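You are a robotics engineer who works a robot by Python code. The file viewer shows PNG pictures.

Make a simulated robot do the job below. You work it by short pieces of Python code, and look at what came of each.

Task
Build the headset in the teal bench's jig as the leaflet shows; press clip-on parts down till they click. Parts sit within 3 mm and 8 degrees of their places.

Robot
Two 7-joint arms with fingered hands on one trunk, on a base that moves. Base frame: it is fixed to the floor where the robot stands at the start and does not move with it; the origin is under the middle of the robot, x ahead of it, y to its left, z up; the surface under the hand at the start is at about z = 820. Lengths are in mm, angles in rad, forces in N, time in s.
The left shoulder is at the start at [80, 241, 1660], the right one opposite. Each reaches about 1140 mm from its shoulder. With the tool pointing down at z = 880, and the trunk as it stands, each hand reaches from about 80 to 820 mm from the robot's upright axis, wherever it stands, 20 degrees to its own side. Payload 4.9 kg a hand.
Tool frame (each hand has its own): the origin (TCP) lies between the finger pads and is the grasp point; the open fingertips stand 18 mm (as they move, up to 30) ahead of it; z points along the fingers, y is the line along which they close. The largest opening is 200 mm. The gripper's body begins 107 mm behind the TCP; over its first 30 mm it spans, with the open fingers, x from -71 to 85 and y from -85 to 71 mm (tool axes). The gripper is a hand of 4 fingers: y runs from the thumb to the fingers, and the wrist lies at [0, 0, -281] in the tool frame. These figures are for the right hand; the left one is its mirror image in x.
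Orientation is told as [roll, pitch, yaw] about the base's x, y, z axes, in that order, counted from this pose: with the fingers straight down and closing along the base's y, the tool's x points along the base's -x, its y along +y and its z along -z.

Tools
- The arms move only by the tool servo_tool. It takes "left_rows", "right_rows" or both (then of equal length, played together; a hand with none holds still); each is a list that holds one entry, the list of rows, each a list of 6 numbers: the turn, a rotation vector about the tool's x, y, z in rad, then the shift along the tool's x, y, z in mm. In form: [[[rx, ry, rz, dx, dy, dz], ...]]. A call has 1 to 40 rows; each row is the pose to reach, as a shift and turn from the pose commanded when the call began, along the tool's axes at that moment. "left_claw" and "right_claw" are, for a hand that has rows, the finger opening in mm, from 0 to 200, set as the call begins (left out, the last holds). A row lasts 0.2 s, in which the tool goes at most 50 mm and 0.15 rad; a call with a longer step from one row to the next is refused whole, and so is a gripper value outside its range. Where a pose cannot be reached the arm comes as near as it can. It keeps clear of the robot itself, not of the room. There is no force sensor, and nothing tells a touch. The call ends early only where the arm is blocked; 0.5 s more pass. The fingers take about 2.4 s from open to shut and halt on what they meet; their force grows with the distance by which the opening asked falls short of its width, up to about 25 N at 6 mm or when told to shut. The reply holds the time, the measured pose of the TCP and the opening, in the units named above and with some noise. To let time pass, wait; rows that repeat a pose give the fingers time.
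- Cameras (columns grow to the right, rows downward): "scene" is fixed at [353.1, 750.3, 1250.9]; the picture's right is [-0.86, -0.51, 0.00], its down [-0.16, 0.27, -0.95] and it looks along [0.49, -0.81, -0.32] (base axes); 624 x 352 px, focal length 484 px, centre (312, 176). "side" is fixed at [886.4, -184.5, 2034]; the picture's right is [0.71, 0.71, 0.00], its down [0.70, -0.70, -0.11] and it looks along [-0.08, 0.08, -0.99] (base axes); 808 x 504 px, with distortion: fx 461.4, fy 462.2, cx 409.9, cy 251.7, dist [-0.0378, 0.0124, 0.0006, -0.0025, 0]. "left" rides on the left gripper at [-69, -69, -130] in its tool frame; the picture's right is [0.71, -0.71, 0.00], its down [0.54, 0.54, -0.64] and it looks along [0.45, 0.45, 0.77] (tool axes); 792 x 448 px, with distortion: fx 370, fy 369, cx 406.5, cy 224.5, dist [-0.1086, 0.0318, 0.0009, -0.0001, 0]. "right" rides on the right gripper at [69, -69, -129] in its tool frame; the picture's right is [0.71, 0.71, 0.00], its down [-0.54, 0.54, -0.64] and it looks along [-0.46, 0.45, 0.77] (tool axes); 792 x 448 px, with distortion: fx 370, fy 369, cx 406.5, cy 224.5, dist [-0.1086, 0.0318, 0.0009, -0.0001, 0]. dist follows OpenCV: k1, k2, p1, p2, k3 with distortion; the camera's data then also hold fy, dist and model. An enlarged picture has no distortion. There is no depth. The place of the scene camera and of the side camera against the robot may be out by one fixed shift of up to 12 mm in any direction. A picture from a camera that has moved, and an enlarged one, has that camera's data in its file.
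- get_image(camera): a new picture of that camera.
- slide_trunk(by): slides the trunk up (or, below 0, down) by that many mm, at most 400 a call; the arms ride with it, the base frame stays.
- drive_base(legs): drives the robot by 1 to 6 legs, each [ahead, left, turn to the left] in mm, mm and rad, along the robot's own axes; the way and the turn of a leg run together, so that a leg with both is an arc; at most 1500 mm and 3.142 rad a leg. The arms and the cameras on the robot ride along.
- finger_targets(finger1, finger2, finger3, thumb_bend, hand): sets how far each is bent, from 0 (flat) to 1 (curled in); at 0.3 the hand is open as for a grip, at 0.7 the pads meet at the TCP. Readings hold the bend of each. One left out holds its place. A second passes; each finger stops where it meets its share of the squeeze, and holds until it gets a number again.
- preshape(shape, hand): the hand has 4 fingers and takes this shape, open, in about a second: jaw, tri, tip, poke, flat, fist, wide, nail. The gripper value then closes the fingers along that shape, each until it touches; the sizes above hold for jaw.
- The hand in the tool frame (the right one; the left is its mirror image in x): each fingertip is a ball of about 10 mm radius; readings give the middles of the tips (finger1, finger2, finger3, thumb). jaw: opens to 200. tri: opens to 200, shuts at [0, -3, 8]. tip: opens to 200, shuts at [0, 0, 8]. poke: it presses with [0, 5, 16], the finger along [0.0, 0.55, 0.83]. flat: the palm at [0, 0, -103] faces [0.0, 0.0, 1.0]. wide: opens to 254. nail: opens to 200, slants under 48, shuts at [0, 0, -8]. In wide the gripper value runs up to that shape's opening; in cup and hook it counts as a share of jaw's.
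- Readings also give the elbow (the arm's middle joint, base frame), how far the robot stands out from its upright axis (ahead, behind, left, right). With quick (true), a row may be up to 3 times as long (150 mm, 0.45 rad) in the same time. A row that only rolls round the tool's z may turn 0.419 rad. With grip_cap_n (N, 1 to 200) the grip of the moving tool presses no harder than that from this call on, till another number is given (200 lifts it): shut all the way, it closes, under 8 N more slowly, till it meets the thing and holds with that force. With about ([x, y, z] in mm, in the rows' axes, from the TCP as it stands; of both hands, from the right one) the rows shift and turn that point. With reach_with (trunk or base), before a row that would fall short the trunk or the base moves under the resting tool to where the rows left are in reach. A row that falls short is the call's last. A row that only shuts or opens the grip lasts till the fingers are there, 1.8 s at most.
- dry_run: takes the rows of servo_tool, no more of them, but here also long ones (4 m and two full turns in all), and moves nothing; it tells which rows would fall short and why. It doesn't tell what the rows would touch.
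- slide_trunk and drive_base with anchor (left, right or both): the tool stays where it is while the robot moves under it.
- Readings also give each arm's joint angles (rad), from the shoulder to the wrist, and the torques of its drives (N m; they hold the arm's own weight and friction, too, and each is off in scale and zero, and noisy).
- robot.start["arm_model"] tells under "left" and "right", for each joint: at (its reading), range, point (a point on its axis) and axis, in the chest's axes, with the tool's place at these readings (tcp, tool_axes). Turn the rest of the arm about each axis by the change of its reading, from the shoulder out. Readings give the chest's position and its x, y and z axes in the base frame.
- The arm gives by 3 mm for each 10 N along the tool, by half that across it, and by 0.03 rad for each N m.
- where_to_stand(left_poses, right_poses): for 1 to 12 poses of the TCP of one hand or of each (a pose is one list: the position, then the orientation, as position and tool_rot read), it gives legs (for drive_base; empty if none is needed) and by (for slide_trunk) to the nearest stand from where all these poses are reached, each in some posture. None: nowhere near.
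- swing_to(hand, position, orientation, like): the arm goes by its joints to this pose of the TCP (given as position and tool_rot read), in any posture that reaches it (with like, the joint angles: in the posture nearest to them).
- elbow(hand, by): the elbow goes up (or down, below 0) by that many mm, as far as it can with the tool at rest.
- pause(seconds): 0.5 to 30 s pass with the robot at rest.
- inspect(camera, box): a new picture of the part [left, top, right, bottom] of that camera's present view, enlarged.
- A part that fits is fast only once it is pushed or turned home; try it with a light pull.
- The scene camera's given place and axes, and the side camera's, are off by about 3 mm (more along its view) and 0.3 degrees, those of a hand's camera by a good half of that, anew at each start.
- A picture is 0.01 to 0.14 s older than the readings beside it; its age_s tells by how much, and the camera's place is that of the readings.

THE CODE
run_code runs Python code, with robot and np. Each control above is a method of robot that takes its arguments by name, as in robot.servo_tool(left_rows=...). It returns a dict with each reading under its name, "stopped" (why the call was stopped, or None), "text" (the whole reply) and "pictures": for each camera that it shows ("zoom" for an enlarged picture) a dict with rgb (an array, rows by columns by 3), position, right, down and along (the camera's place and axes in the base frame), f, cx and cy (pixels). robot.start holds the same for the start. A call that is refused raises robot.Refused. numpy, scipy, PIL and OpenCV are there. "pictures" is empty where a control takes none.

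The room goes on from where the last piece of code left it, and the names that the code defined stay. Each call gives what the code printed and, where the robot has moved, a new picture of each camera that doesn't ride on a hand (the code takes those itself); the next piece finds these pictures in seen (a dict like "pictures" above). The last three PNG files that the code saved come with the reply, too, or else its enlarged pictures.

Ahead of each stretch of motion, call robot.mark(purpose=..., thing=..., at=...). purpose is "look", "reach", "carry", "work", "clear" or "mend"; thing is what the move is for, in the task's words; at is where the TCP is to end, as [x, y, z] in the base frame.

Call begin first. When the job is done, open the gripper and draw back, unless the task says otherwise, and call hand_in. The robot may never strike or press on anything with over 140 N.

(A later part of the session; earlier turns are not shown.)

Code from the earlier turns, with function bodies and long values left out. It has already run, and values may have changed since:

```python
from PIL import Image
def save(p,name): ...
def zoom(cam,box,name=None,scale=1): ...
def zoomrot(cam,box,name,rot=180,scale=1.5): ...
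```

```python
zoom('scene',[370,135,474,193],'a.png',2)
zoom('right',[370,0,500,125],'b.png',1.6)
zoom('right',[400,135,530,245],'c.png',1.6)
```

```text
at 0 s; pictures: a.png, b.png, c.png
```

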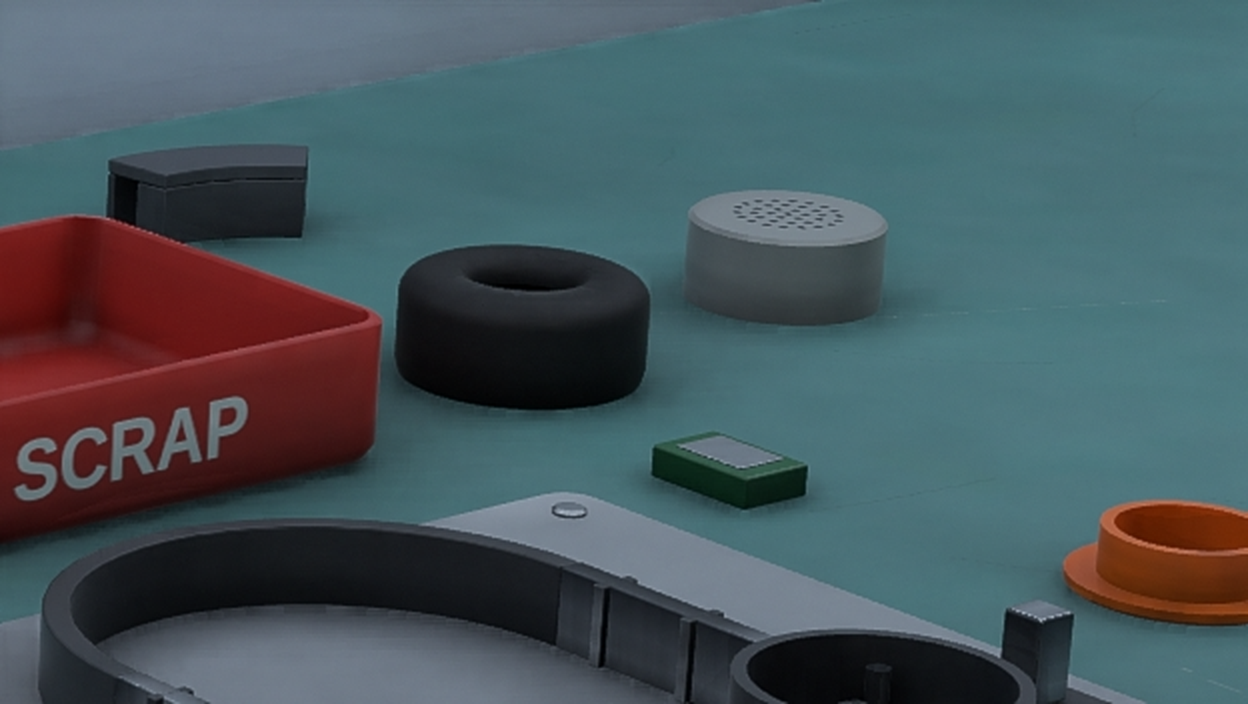

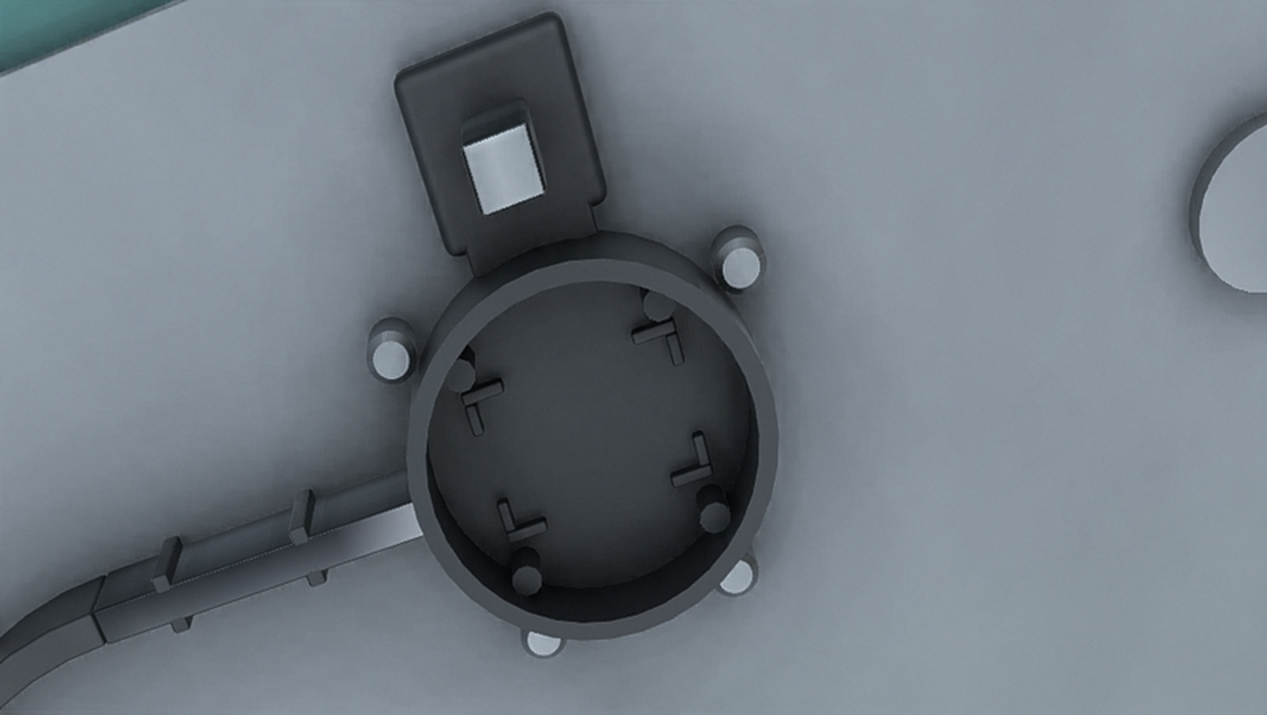

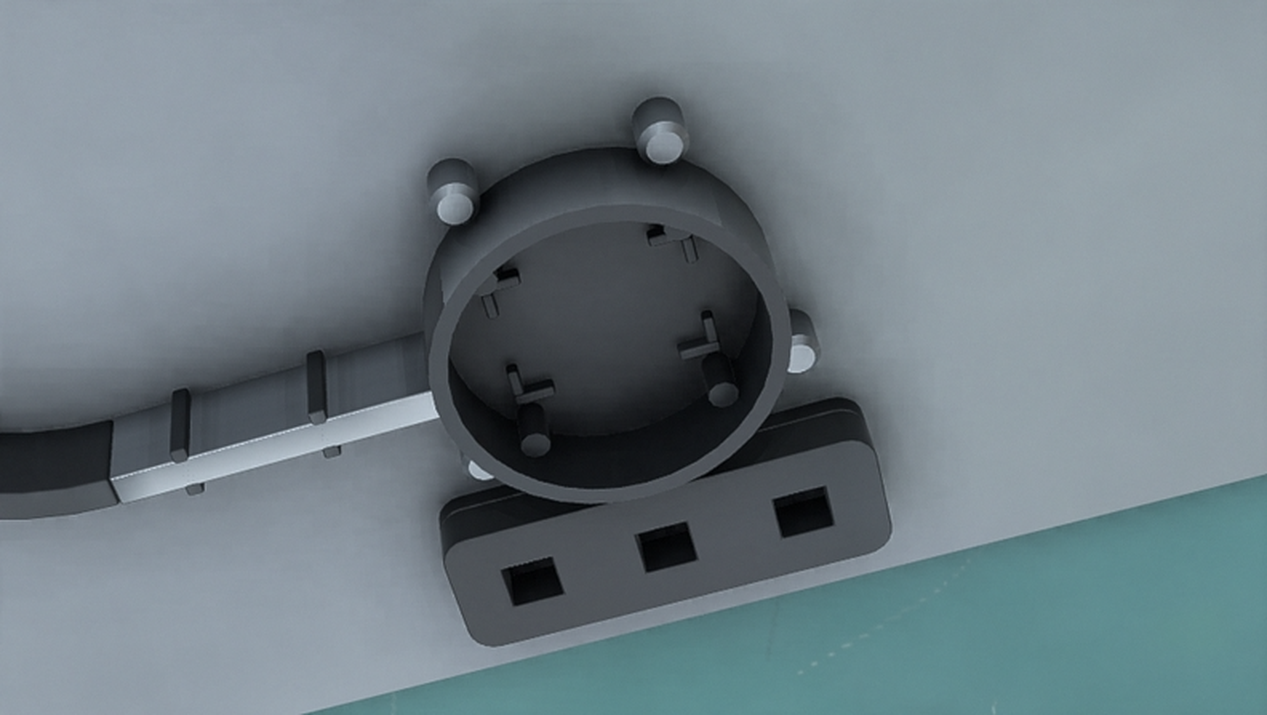

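```python
import cv2, json, pickle
from scipy.spatial.transform import Rotation as Rot
from scipy.optimize import least_squares
np.set_printoptions(precision=2,suppress=True,linewidth=160)
def ray(p,u,v):
    fx=p['f']; fy=p.get('fy',fx)
    if p.get('dist') is not None:
        K=np.array([[fx,0,p['cx']],[0,fy,p['cy']],[0,0,1.]])
        x,y=cv2.undistortPointsIter(np.array([[[u,v]]],float),K,np.array(p['dist'],float),None,None,(3,50,1e-9))[0,0]
    else: x,y=(u-p['cx'])/fx,(v-p['cy'])/fy
    d=np.array(p['right'])*x+np.array(p['down'])*y+np.array(p['along'])
    return np.array(p['position'],float),d/np.linalg.norm(d)
def onz(p,u,v,z):
    o,d=ray(p,u,v); return o+d*(z-o[2])/d[2]
def proj(p,X):
    X=np.atleast_2d(np.array(X,float))-p['position']
    M=np.array([p['right'],p['down'],p['along']]).T
    c=np.linalg.solve(M,X.T).T
    x=c[:,0]/c[:,2]; y=c[:,1]/c[:,2]
    if p.get('dist') is not None:
        k1,k2,p1,p2,k3=p['dist']; r2=x*x+y*y; k=1+k1*r2+k2*r2**2+k3*r2**3
        x,y=x*k+2*p1*x*y+p2*(r2+2*x*x), y*k+p1*(r2+2*y*y)+2*p2*x*y
    return np.c_[x*p['f']+p['cx'],y*p.get('fy',p['f'])+p['cy']]
def tri(rays):
    A=np.zeros((3,3));b=np.zeros(3)
    for o,d in rays:
        M=np.eye(3)-np.outer(d,d);A+=M;b+=M@o
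    X=np.linalg.solve(A,b)
    return X,[np.linalg.norm(np.cross(X-o,d)) for o,d in rays]
S0=robot.start['pictures']['side']; C0=robot.start['pictures']['scene']
R0=robot.get_image(camera='right')['pictures']['right']
for q in (S0,C0,R0): print({k:v for k,v in q.items() if k!='rgb'})
pts=dict(battery=(408,203),mic=(397,227),baf1=(422,255),boomsq=(454,188),boomrd=(451,232),blue=(479,198),red=(503,218),spk1=(499,173),pink=(526,166),cush1=(534,202),gril1=(594,344),green=(557,356),spk2=(473,389),grey=(406,397),yellow=(382,429),pad=(290,433),gril2=(244,396),cush2=(281,377),board=(279,341),baf2=(256,308),cupL=(348,254),cupR=(306,269),rest=(294,231),
 t1=(553,127),t2=(637,349),t3=(60,290),lf1=(425,299),lf2=(568,234))
for k,(u,v) in pts.items(): print(k,onz(S0,u,v,830 if k[0]!='t' else 820))
print('purple',onz(C0,521,202,830))
print('leaflet top',tri([ray(S0,640,283),ray(C0,86,99)]),tri([ray(S0,458,366),ray(C0,268,82)]))
print('leaflet bot',tri([ray(S0,568,234),ray(C0,131,250)]),tri([ray(S0,425,299),ray(C0,307,200)]))
```

```text
{'position': array([ 886.4, -184.5, 2034. ]), 'right': array([0.71, 0.71, 0.  ]), 'down': array([ 0.7 , -0.7 , -0.11]), 'along': array([-0.08,  0.08, -0.99]), 'f': 461.4, 'cx': 409.9, 'cy': 251.7, 'fy': 462.2, 'dist': array([-0.04,  0.01,  0.  , -0.  ,  0.  ]), 'model': 'radial', 'age_s': 0.037}
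{'position': array([ 353.1,  750.3, 1250.9]), 'right': array([-0.86, -0.51,  0.  ]), 'down': array([-0.16,  0.27, -0.95]), 'along': array([ 0.49, -0.81, -0.32]), 'f': 483.6, 'cx': 312.0, 'cy': 176.0, 'age_s': 0.04}
{'position': array([ 578.6, -404.6, 1156.4]), 'right': array([-0.71,  0.71,  0.  ]), 'down': array([0.54, 0.54, 0.64]), 'along': array([ 0.45,  0.46, -0.77]), 'f': 370.0, 'cx': 406.5, 'cy': 224.5, 'fy': 369.0, 'dist': array([-0.11,  0.03,  0.  , -0.  ,  0.  ]), 'model': 'radial', 'age_s': 0.023}
battery [699.56  -4.84 830.  ]
mic [724.6  -70.89 830.  ]
baf1 [823.56 -76.77 830.  ]
boomsq [757.47 110.86 830.  ]
boomrd [834.72  20.56 830.  ]
blue [823.53 138.72 830.  ]
red [906.11 145.18 830.  ]
spk1 [814.08 226.07 830.  ]
pink [852.18 291.96 830.  ]
cush1 [934.93 235.4  830.  ]
gril1 [1302.51   75.26  830.  ]
green [1254.54  -15.15  830.  ]
spk2 [1158.1  -227.61  830.  ]
grey [1050.93 -362.41  830.  ]
yellow [1064.15 -461.21  830.  ]
pad [ 906.85 -633.22  830.  ]
gril2 [ 757.63 -653.65  830.  ]
cush2 [ 789.82 -553.63  830.  ]
board [ 720.17 -494.8   830.  ]
baf2 [ 616.49 -479.32  830.  ]
cupL [ 684.53 -212.17  830.  ]
cupR [ 635.1  -317.32  830.  ]
rest [ 539.97 -270.59  830.  ]
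t1 [829.06 429.48 820.  ]
t2 [1396.13  148.41  820.  ]
t3 [ 209.63 -821.51  820.  ]
lf1 [ 909.97 -152.47  830.  ]
lf2 [1058.15  237.11  830.  ]
purple [ 472.64 -409.15  830.  ]
leaflet top (array([1196.49,  177.59, 1094.38]), [np.float64(1.2609172543889575), np.float64(1.2609172543888174)]) (array([1046.39, -206.84, 1093.06]), [np.float64(0.688500529320135), np.float64(0.6885005293202738)])
leaflet bot (array([1055.09,  232.69,  835.94]), [np.float64(3.031476709171377), np.float64(3.031476709171647)]) (array([ 908.1 , -153.64,  833.71]), [np.float64(2.0842396017672082), np.float64(2.0842396017674445)])
at 0 s; pictures: none, as the robot has not moved
```

```python
zoom('side',[330,250,808,504],'a.png',1.7)
zoom('scene',[0,0,330,186],'b.png',2)
zoom('side',[150,0,450,220],'c.png',1.6)
```

```text
at 0 s; pictures: a.png, b.png, c.png
```

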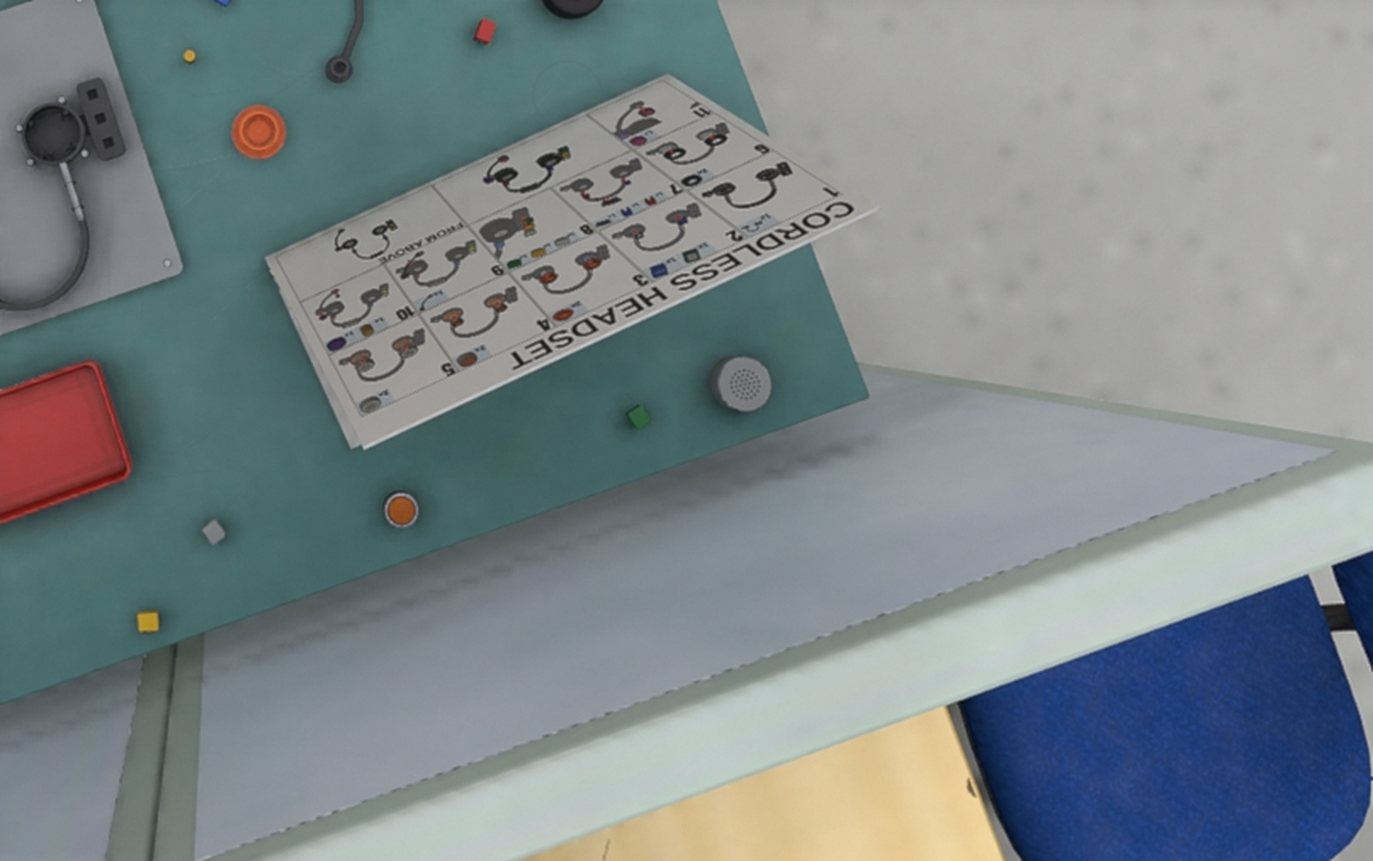

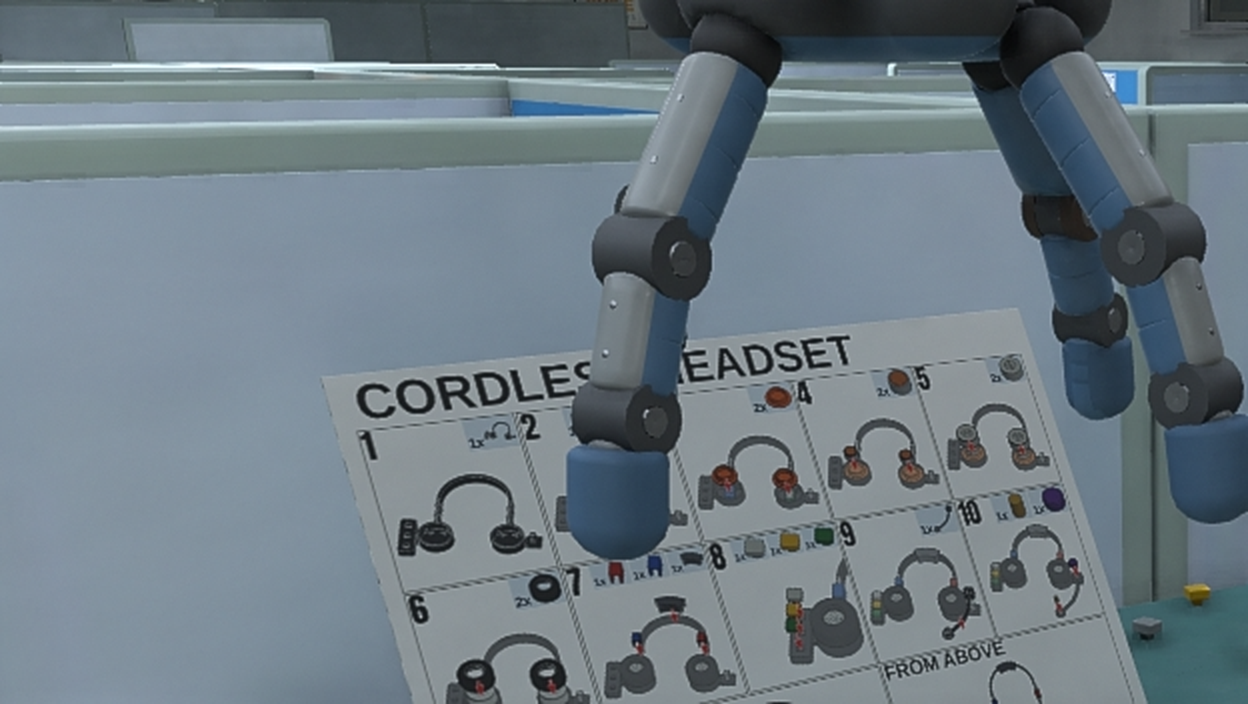

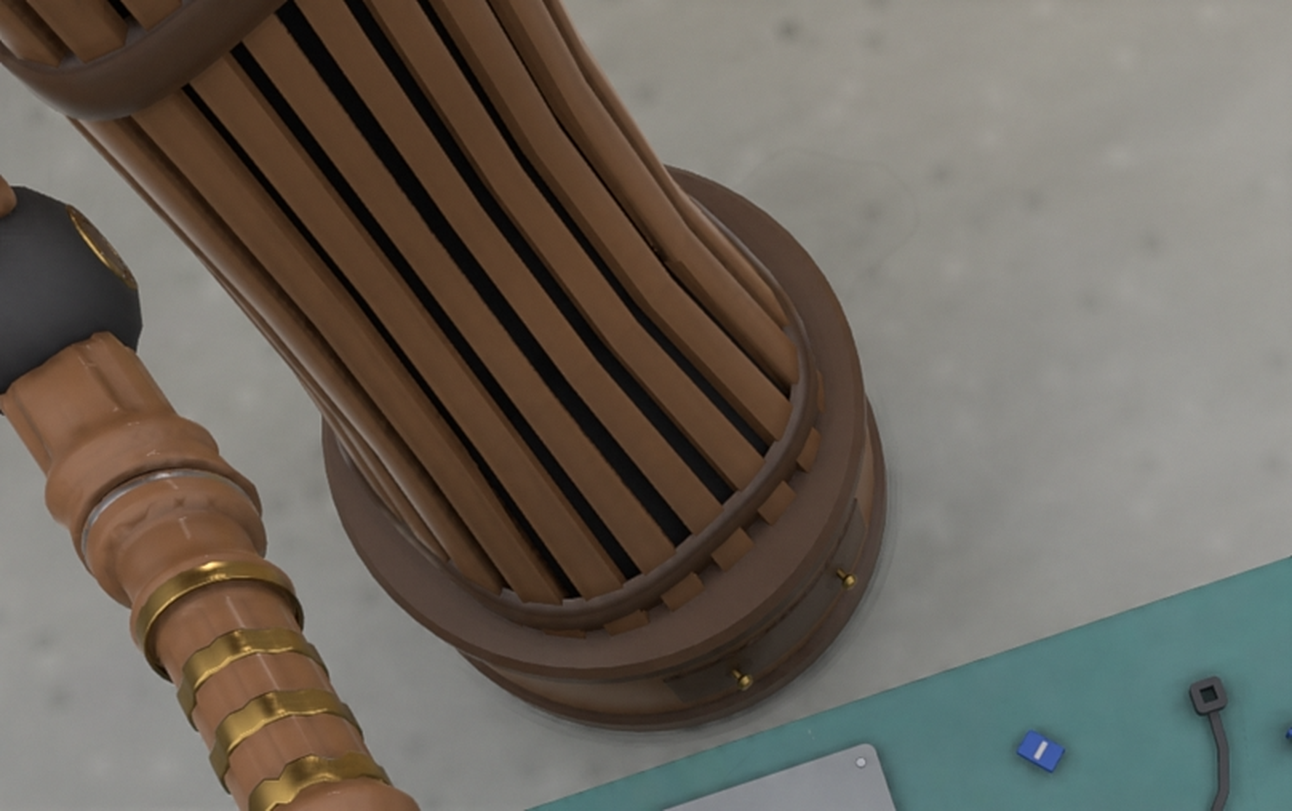

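```python
def Z(cam,box,name=None,scale=1.6,gamma=1.0):
    p=dict(robot.inspect(camera=cam,box=[int(round(b)) for b in box])['pictures']['zoom'])
    if scale!=1:
        h,w=p['rgb'].shape[:2]; W,H=int(round(w*scale)),int(round(h*scale))
        p['rgb']=cv2.resize(p['rgb'],(W,H),interpolation=cv2.INTER_CUBIC)
        p['f']*=scale; p['cx']*=scale; p['cy']*=scale
        if 'fy' in p: p['fy']*=scale
    if gamma!=1: p['rgb']=(255*(p['rgb']/255.)**gamma).astype(np.uint8)
    if name: Image.fromarray(p['rgb']).save(name)
    return p
pa=Z('side',[330,250,808,504],None,1.7); pb=Z('scene',[0,0,330,186],None,2)
print({k:v for k,v in pa.items() if k!='rgb'})
th=np.arctan2(429.48+821.51,829.06-209.63)-np.pi/2; print(np.degrees(th))
EA=np.array([np.cos(th),np.sin(th),0]);EB=np.array([-np.sin(th),np.cos(th),0])
def ab(X): X=np.array(X,float); return np.array([X@EA,X@EB,X[2]])
def xyz(a,b,z): return EA*a+EB*b+np.array([0,0,z])
# panel joint: intersect vertical planes
o,d=ray(pb,1153,300); 
for uv in [(176,650),(155,855)]:
    X,e=None,None
    o2,d2=ray(pa,*uv); A=np.array([d[:2],-d2[:2]]).T; t=np.linalg.solve(A,(o2-o)[:2]); print(ab(o2+d2*t[1]))
aw=ab(o2+d2*t[1])[0]
def ona(p,u,v,a):
    o,d=ray(p,u,v); return o+d*(a-o@EA)/(d@EA)
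print('top scene',ab(ona(pb,1153,112,aw)),ab(ona(pb,0,130,aw)))
print('top side',ab(ona(pa,800,662,aw)),ab(ona(pa,1340,470,aw)), 'end',ab(ona(pa,870,366,aw)),ab(ona(pa,1340,438,aw)))
for k,(u,v) in pts.items(): print(k,ab(onz(S0,u,v,835 if k[0]!='t' else 820)))
```

```text
{'position': array([ 886.4, -184.5, 2034. ]), 'right': array([0.71, 0.71, 0.  ]), 'down': array([ 0.7 , -0.7 , -0.11]), 'along': array([-0.08,  0.08, -0.99]), 'f': 1287.4099999999999, 'cx': 223.89, 'cy': 124.44, 'age_s': 0.037}
-26.34239721395772
[1173.7    84.77  897.13]
[1156.45   95.56 1324.07]
top scene [1156.45   94.81 1207.64] [1156.45  807.22 1210.69]
top side [1156.45  437.61 1365.09] [1156.45  731.53 1365.37] end [1156.45  762.52  829.44] [1156.45  766.09 1328.57]
battery [630.09 305.76 835.  ]
mic [681.63 257.88 835.  ]
baf1 [772.53 296.36 835.  ]
boomsq [630.64 434.6  835.  ]
boomrd [739.49 388.15 835.  ]
blue [677.29 488.66 835.  ]
red [748.13 530.92 835.  ]
spk1 [630.25 562.44 835.  ]
pink [635.14 638.07 835.  ]
cush1 [733.98 624.16 835.  ]
gril1 [1132.79  643.68  835.  ]
green [1129.94  541.79  835.  ]
spk2 [1137.75  309.57  835.  ]
grey [1101.68  141.92  835.  ]
yellow [1157.13   59.59  835.  ]
pad [1092.76 -163.43  835.  ]
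gril2 [ 968.62 -247.61  835.  ]
cush2 [ 953.15 -144.12  835.  ]
board [ 865.  -122.4  835. ]
baf2 [ 765.63 -154.39  835.  ]
cupL [708.29 114.09 835.  ]
cupR [710.65  -1.59 835.  ]
rest [605.1   -1.93 835.  ]
t1 [552.39 752.76 820.  ]
t2 [1185.3   752.51  820.  ]
t3 [ 552.39 -643.18  820.  ]
lf1 [883.1  266.98 835.  ]
lf2 [843.19 680.14 835.  ]
at 0 s; pictures: 027_zoom.png, 028_zoom.png
```

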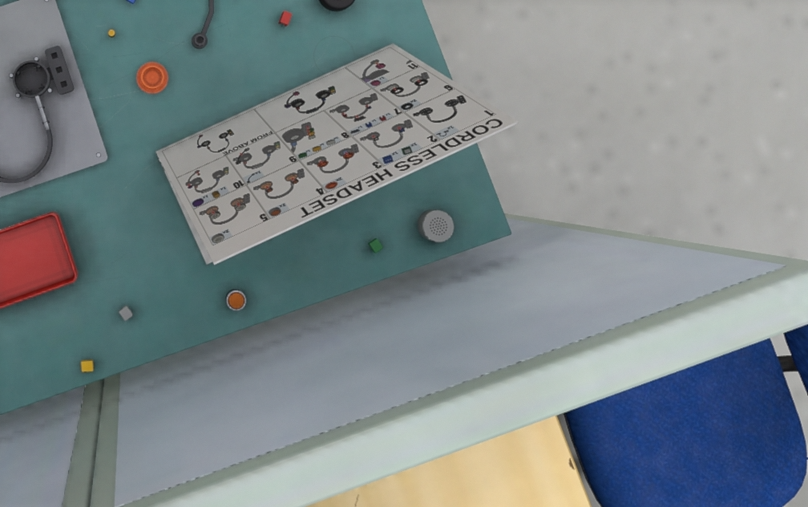

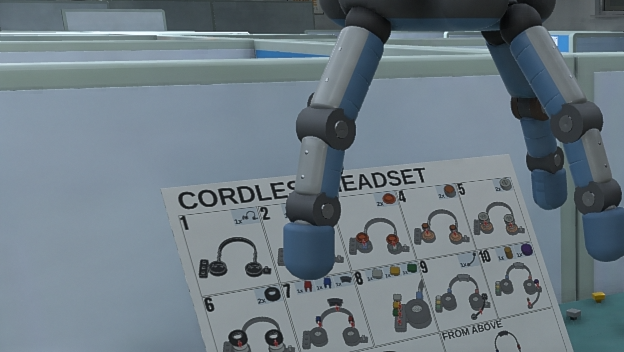

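```python
import os
os.makedirs('tmp',exist_ok=True)
L=[]
for i in range(8):
    r=robot.get_image(camera='right'); p=r['pictures']['right']
    if i==0: print(r.keys()); print(r['text'])
    L.append(np.r_[p['position'],p['right'],p['down'],p['along']])
L=np.array(L)
with np.printoptions(precision=4): print(L); print(L.std(0))
print(ab(onz(pa,352,445,823)),ab(onz(C0,98,221,823)))
print([m for m in dir(robot) if not m.startswith('_')])
```

```text
dict_keys(['stopped', 'text', 'taken', 'pictures'])
taken
[[ 578.6    -404.6    1156.4      -0.7075    0.7067    0.0011    0.5419    0.5415    0.6427    0.4535    0.4553   -0.7661]
 [ 578.6    -404.6    1156.4      -0.7075    0.7067    0.0011    0.5419    0.5415    0.6427    0.4535    0.4553   -0.7661]
 [ 578.6    -404.6    1156.4      -0.7075    0.7067    0.0011    0.5419    0.5415    0.6427    0.4535    0.4553   -0.7661]
 [ 578.6    -404.6    1156.4      -0.7075    0.7067    0.0011    0.5419    0.5415    0.6427    0.4535    0.4553   -0.7661]
 [ 578.6    -404.6    1156.4      -0.7075    0.7067    0.0011    0.5419    0.5415    0.6427    0.4535    0.4553   -0.7661]
 [ 578.6    -404.6    1156.4      -0.7075    0.7067    0.0011    0.5419    0.5415    0.6427    0.4535    0.4553   -0.7661]
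 [ 578.6    -404.6    1156.4      -0.7075    0.7067    0.0011    0.5419    0.5415    0.6427    0.4535    0.4553   -0.7661]
 [ 578.6    -404.6    1156.4      -0.7075    0.7067    0.0011    0.5419    0.5415    0.6427    0.4535    0.4553   -0.7661]]
[0. 0. 0. 0. 0. 0. 0. 0. 0. 0. 0. 0.]
[1072.22  286.55  823.  ] [1044.71  696.58  823.  ]
['Refused', 'start']
at 0 s; pictures: none, as the robot has not moved
```

```python
from scipy import ndimage as ndi
def boxat(P,X,w):
    u,v=proj(P,X)[0]; H,W=P['rgb'].shape[:2]; h=w*H/W
    l=min(max(u-w/2,0),W-w); t=min(max(v-h/2,0),H-h)
    return [l,t,l+w,t+h]
J_side=Z('side',boxat(S0,xyz(690,65,835),135),'a.png',1.7,0.7)
J_sc=Z('scene',boxat(C0,xyz(700,70,835),104),'b.png',2.2,0.6)
J_r=Z('right',[330,0,600,250],'c.png',1.8,0.7)
```

```text
at 0 s; pictures: a.png, b.png, c.png
```

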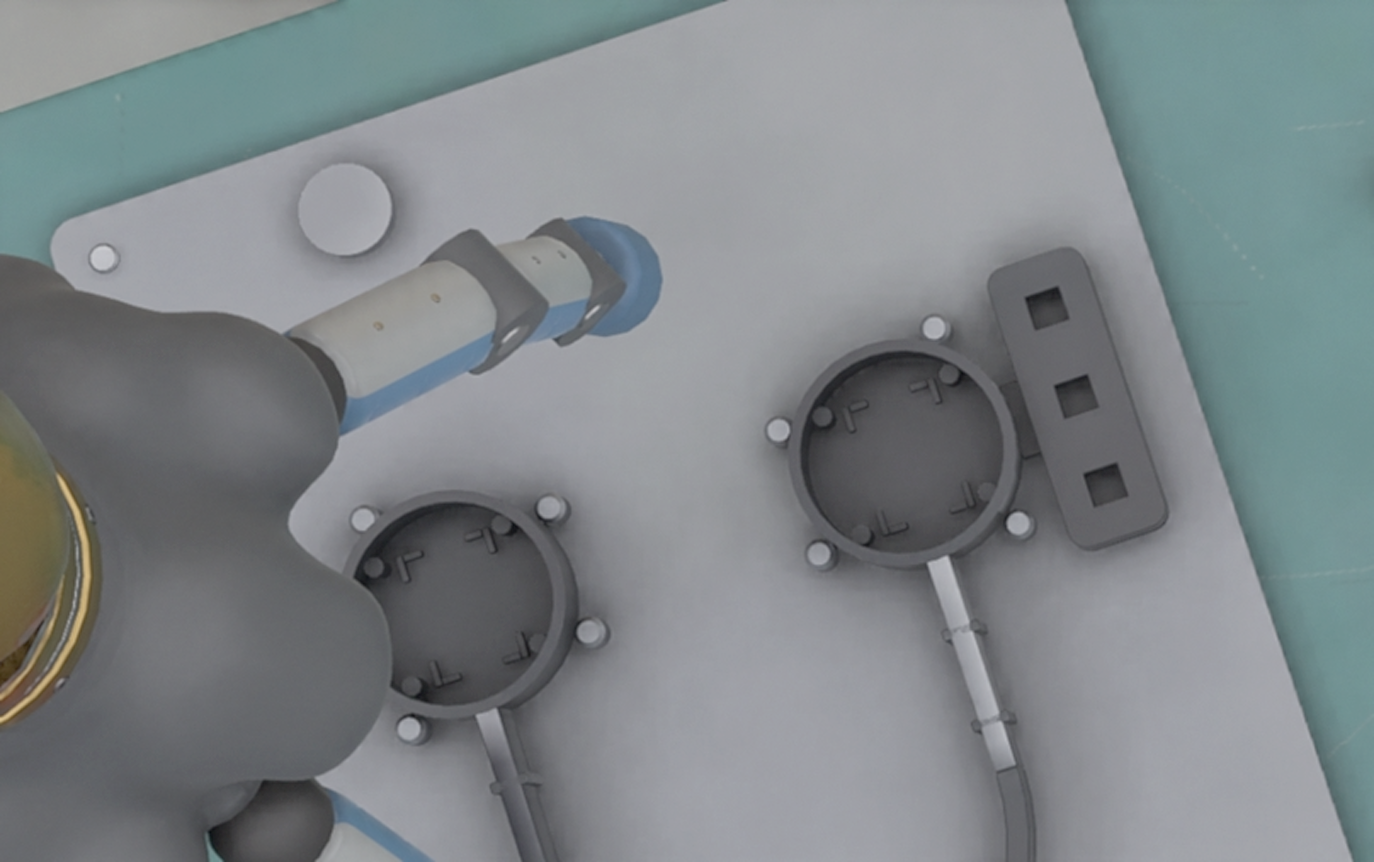

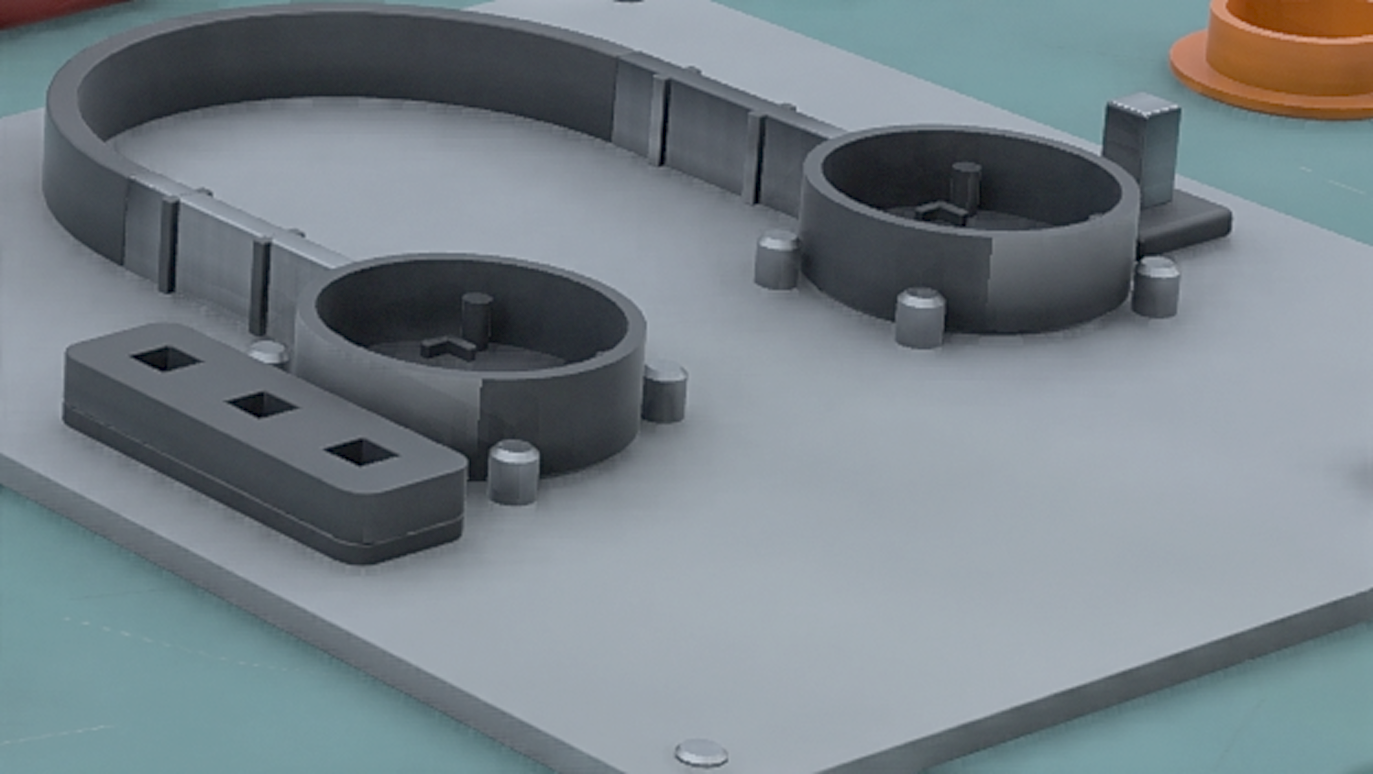

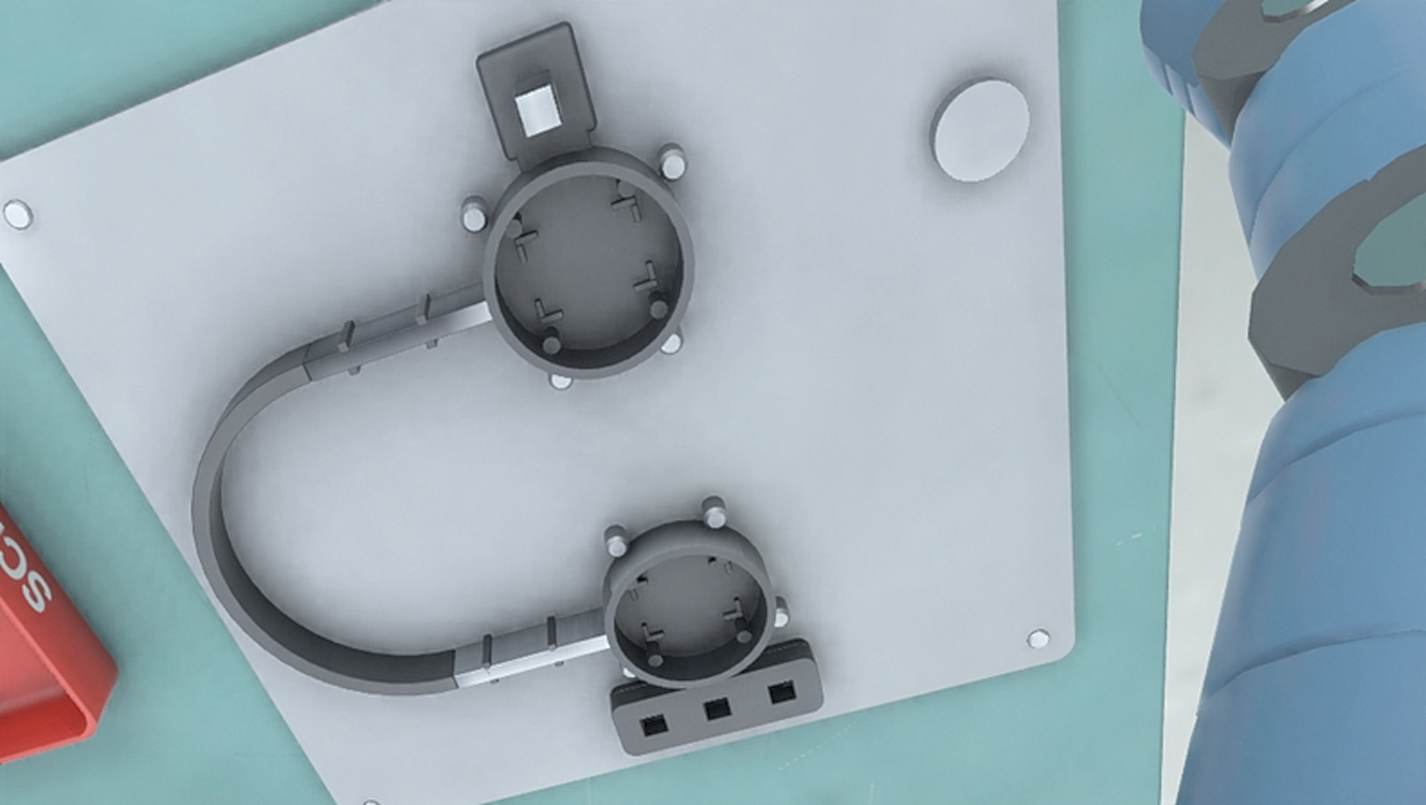

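```python
COR={'side':np.zeros(6),'scene':np.zeros(6)}
def cor(p,c):
    q=dict(p); R=Rot.from_rotvec(c[3:]).as_matrix()
    q['position']=np.array(p['position'])+c[:3]
    for k in ('right','down','along'): q[k]=R@np.array(p[k])
    return q
obs={
'Rnr':dict(side=(364,519),scene=(1157,262),right=(674,164)),
'Rnl':dict(side=(550,508),scene=(920,294)),
'Rfl':dict(side=(590,631),scene=(776,235)),
'Rfr':dict(side=(409,729),right=(475,217)),
'Lnr':dict(side=(777,429),scene=(665,365),right=(715,517)),
'Lnl':dict(side=(934,326),scene=(513,445)),
'Lfl':dict(side=(1018,523),scene=(266,346)),
'Lfr':dict(side=(819,554),right=(617,547)),
'h1':dict(side=(1046,306),scene=(362,452),right=(782,691)),
'h2':dict(side=(1076,395),scene=(263,404),right=(718,708)),
'h3':dict(side=(1106,485),scene=(166,358),right=(654,725)),
'rest':dict(side=(345,208),right=(980,130)),
'snl':dict(scene=(701,749),right=(1039,638)),
'post':dict(scene=(1143,104),right=(538,111)),
}
PP=dict(side=J_side,scene=J_sc,right=J_r)
for k,o in obs.items():
    X,e=tri([ray(PP[c],*uv) for c,uv in o.items()]); print(k,ab(X),np.array(e))
    
```

```text
Rnr [683.49 -22.66 843.25] [3.22 3.2  0.8 ]
Rnl [695.47  23.74 843.43] [3.08 3.08]
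Rfl [728.91  24.19 843.81] [2.9 2.9]
Rfr [738.56 -25.97 835.98] [0.61 0.61]
Lnr [695.69  83.54 842.3 ] [3.46 2.63 1.66]
Lnl [682.79 131.28 844.21] [2.58 2.58]
Lfl [737.81 135.96 844.12] [2.62 2.62]
Lfr [729.44  86.54 834.97] [0.31 0.31]
h1 [688.27 158.54 845.67] [3.59 2.62 2.2 ]
h2 [712.03 158.73 845.82] [3.71 2.66 2.2 ]
h3 [736.13 158.93 845.87] [3.72 2.66 2.17]
rest [605.14  -2.78 832.55] [0.57 0.57]
snl [597.33 170.36 834.26] [0.37 0.37]
post [711.24 -50.37 860.3 ] [1.78 1.78]
at 0 s; pictures: none, as the robot has not moved
```

```python
src=r'''
def circ(c,r,n=60,a0=0,a1=2*np.pi,R=None):
    t=a0+(np.arange(n)+.5)/n*(a1-a0)
    P=np.c_[np.cos(t),np.sin(t),0*t]*r; T=np.c_[-np.sin(t),np.cos(t),0*t]
    if R is not None: P=P@R.T; T=T@R.T
    return P+np.array(c,float),T
def azim(p,c):
    d=np.array(p['position'])-np.array(c); return np.arctan2(d[1],d[0])
def front(p,c,r,n=30,half=1.35,R=None):
    a=azim(p,c); return circ(c,r,n,a-half,a+half,R)
def back(p,c,r,n=30,half=1.35,R=None):
    a=azim(p,c)+np.pi; return circ(c,r,n,a-half,a+half,R)
def seg(A,B,n=10,m=0.12):
    A=np.array(A,float);B=np.array(B,float);t=np.linspace(m,1-m,n)[:,None]
    return A+(B-A)*t,np.tile((B-A)/np.linalg.norm(B-A),(n,1))
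def silh(p,c,r,z0,z1,n=8,sides=(1,-1)):
    d=np.array(p['position'])[:2]-np.array(c)[:2]; a=np.arctan2(d[1],d[0]); h=np.arccos(r/np.linalg.norm(d))
    return cat([seg([c[0]+r*np.cos(a+s*h),c[1]+r*np.sin(a+s*h),z0],[c[0]+r*np.cos(a+s*h),c[1]+r*np.sin(a+s*h),z1],n) for s in sides])
def corners(c,lx,ly,yaw):
    e1=np.array([np.cos(yaw),np.sin(yaw),0]);e2=np.array([-np.sin(yaw),np.cos(yaw),0]);c=np.array(c,float)
    return [c+e1*lx/2*s+e2*ly/2*t for s,t in ((1,-1),(1,1),(-1,1),(-1,-1))]
def rect(c,lx,ly,yaw,n=10,m=0.15,which=(0,1,2,3)):
    K=corners(c,lx,ly,yaw)
    return cat([seg(K[i],K[(i+1)%4],n,m) for i in which])
def facing(p,c,yaw,thr=0.1,sgn=1):
    a=azim(p,c); return tuple(i for i in range(4) if sgn*np.cos(yaw+i*np.pi/2-a)>thr)
def cat(L):
    L=[l for l in L if l is not None]
    return np.vstack([l[0] for l in L]),np.vstack([l[1] for l in L])
def prep(p,s=1.2):
    if '_f' not in p: p['_f']=np.stack([ndi.gaussian_filter(p['rgb'][:,:,i].astype(np.float32),s) for i in range(3)],-1)
    return p['_f']
def edges(p,q,P,T,srch,thr=1.0):
    F=prep(p); uv=proj(q,P); t=proj(q,P+T*0.05)-uv; t/=np.linalg.norm(t,axis=1)[:,None]+1e-12; nr=np.c_[-t[:,1],t[:,0]]
    s=np.arange(-srch-1,srch+1.01,0.5); prof=0
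    for k in (-3,-1.5,0,1.5,3):
        xy=uv[:,None,:]+nr[:,None,:]*s[None,:,None]+t[:,None,:]*k-0.5
        prof=prof+np.stack([ndi.map_coordinates(F[:,:,i],[xy[...,1],xy[...,0]],order=1,mode='nearest') for i in range(3)],-1)/5
    g=np.linalg.norm(prof[:,2:]-prof[:,:-2],axis=2); s=s[1:-1]
    pk=np.zeros_like(g,bool); pk[:,1:-1]=(g[:,1:-1]>=g[:,:-2])&(g[:,1:-1]>=g[:,2:])
    sc=np.where(pk,np.sqrt(g)*np.exp(-0.5*(s/(0.8*srch))**2),0); i=np.clip(sc.argmax(1),1,len(s)-2); ar=np.arange(len(i))
    a,b,c=g[ar,i-1],g[ar,i],g[ar,i+1]; off=s[i]+0.5*np.clip(0.5*(a-c)/(a-2*b+c-1e-9),-1,1)
    H,W=F.shape[:2]
    ok=(sc.max(1)>0)&(b>thr)&(uv[:,0]>3)&(uv[:,0]<W-3)&(uv[:,1]>3)&(uv[:,1]<H-3)
    E=uv+nr*off[:,None]
    if '_mask' in p:
        ok&=p['_mask'][np.clip(E[:,1].astype(int),0,H-1),np.clip(E[:,0].astype(int),0,W-1)]
    return E,nr,ok
def efit(model,x0,pics,srch=(14,8,5,3),prior=None,camf=None,thr=1.0,quiet=False):
    """model(x,q,i)->(P,T); camf(x,p,i)->camera"""
    x=np.array(x0,float); cf=camf or (lambda x,p,i:p)
    for s in srch:
        D=[]
        for i,p in enumerate(pics):
            q=cf(x,p,i); D.append(edges(p,q,*model(x,q,i),s,thr))
        def res(x):
            r=[]
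            for i,p in enumerate(pics):
                q=cf(x,p,i); E,nr,ok=D[i]; r.append((((proj(q,model(x,q,i)[0])-E)*nr).sum(1))[ok])
            if prior is not None: r.append(np.atleast_1d(prior(x)))
            return np.concatenate(r)
        n=sum(d[2].sum() for d in D); fs=max(0.7,s/5)
        def rr(x):
            r=res(x); r[:n]=np.sign(r[:n])*fs*np.sqrt(np.log1p((r[:n]/fs)**2)); return r
        sol=least_squares(rr,x,x_scale='jac',diff_step=None); x=sol.x
    r=res(x)[:n]
    if not quiet: print('  fit n=%d med=%.2f px inl=%.2f'%(n,np.median(abs(r)),(abs(r)<1.5).mean()))
    return x
def draw(p,PT,name=None,q=None,col=(255,255,0),im=None):
    im=p['rgb'].copy() if im is None else im
    for u,v in proj(q or p,PT[0] if isinstance(PT,tuple) else PT):
        if abs(u)<1e4 and abs(v)<1e4: cv2.circle(im,(int(round((u-.5)*16)),int(round((v-.5)*16))),20,col,-1,cv2.LINE_AA,4)
    if name: Image.fromarray(im).save(name)
    return im
def cropat(im,p,X,w,h=None,out=None):
    u,v=proj(p,X)[0]; h=h or w
    c=cv2.getRectSubPix(im,(int(w),int(h)),(float(u),float(v)))
    if out: c=cv2.resize(c,(int(out),int(out*h/w)),interpolation=cv2.INTER_CUBIC)
    return c
def sheet(L,name,cols=4):
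    h=max(i.shape[0] for i in L);w=max(i.shape[1] for i in L);rows=(len(L)+cols-1)//cols
    S=np.zeros((rows*h,cols*w,3),np.uint8)
    for k,i in enumerate(L): S[k//cols*h:k//cols*h+i.shape[0],k%cols*w:k%cols*w+i.shape[1]]=i
    Image.fromarray(S).save(name)
'''
exec(src); open('tmp/fitlib.py','w').write(src)
# first point bundle
names=list(obs); X0=np.array([tri([ray(PP[c],*uv) for c,uv in obs[k].items()])[0] for k in names])
def bres(x):
    cs=dict(side=x[0:6],scene=x[6:12],right=x[12:18]); sh=x[18:21]; X=x[21:].reshape(-1,3); r=[]
    for k,Xk in zip(names,X):
        for c,uv in obs[k].items(): r+=list((proj(cor(PP[c],cs[c]),Xk)[0]-uv)/1.0)
    r+=list((x[0:3]-sh)/3)+list((x[6:9]-sh)/3)+list(sh/5)+list(x[3:6]/0.004)+list(x[9:12]/0.004)+list(x[12:15]/1.5)+list(x[15:18]/0.003)
    r+=list((X[:8,2]-X[:8,2].mean())/0.1)+list((X[8:11,2]-X[8:11,2].mean())/0.1)
    return np.array(r)
sol=least_squares(bres,np.r_[np.zeros(21),X0.ravel()],x_scale='jac'); x=sol.x
with np.printoptions(precision=4): print(x[:21].reshape(-1,3)); 
print(sol.fun[:62]); 
for k,X in zip(names,x[21:].reshape(-1,3)): print(k,ab(X))
COR=dict(side=x[0:6],scene=x[6:12],right=x[12:18])
```

```text
[[-0.941   1.4741 -6.6498]
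 [-0.0016 -0.0001 -0.0012]
 [-0.7606  1.5605 -8.7229]
 [ 0.0006  0.0005  0.0044]
 [ 0.0649 -0.1157  0.5863]
 [-0.0013  0.0014 -0.0019]
 [-0.721   1.2858 -6.5138]]
[-1.05  0.14  0.21  0.74 -0.38  1.14 -0.43 -0.78 -0.41 -0.92  0.67  0.3   0.5  -0.09 -0.28 -0.81 -0.87  0.3   0.12  0.72  0.15 -0.14  0.88  0.26  0.45  0.8
  0.4   0.89  0.89  0.41  0.64  0.05 -0.16 -0.36 -0.46  0.21  0.09  0.3  -0.02 -0.07  0.49 -0.11 -0.38 -0.48 -0.36  0.1  -0.45 -0.34 -0.22 -0.86 -0.46 -0.37
 -0.57 -0.77  0.29  0.63  0.63 -0.12  0.02  0.01 -0.03  0.04]
Rnr [683.88 -21.12 834.32]
Rnl [696.25  24.96 834.25]
Rfl [729.9   25.38 834.3 ]
Rfr [738.58 -25.88 834.3 ]
Lnr [695.95  86.13 834.29]
Lnl [683.62 132.47 834.36]
Lfl [738.69 137.31 834.31]
Lfr [729.66  86.53 834.3 ]
h1 [688.37 161.47 838.2 ]
h2 [712.38 161.56 838.21]
h3 [736.69 161.69 838.19]
rest [604.97  -2.43 830.6 ]
snl [595.59 176.93 826.6 ]
post [713.02 -47.96 850.05]
at 0 s; pictures: none, as the robot has not moved
```

```python
S0c=cor(S0,COR['side']); C0c=cor(C0,COR['scene'])
def ZF(cam,X,w=None,scale=1.6,gamma=0.7,name=None):
    P={'side':S0c,'scene':C0c}[cam]; w=w or {'side':135,'scene':104}[cam]
    p=Z(cam,boxat(P,X,w),name,scale,gamma); p['cam']=cam; p['raw']={k:p[k] for k in ('position','right','down','along')}
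    return cor(p,COR[cam])
pts2={k:onz(S0c,u,v,835) for k,(u,v) in pts.items()}
pts2['purple']=onz(C0c,521,202,826)
PIC={}
for k in ['battery','mic','baf1','boomsq','boomrd','blue','red','spk1','pink','cush1','gril1','green','spk2','grey','yellow','pad','gril2','cush2','board','baf2','purple']:
    PIC[k]=[ZF('side',pts2[k]),ZF('scene',pts2[k],scale=2)]
ks=list(PIC)
sheet([cropat(PIC[k][0]['rgb'],PIC[k][0],pts2[k],260) for k in ks],'a.png',6)
sheet([cropat(PIC[k][1]['rgb'],PIC[k][1],pts2[k]-[0,0,5],320,220) for k in ks],'b.png',5)
```

```text
at 0 s; pictures: a.png, b.png
```

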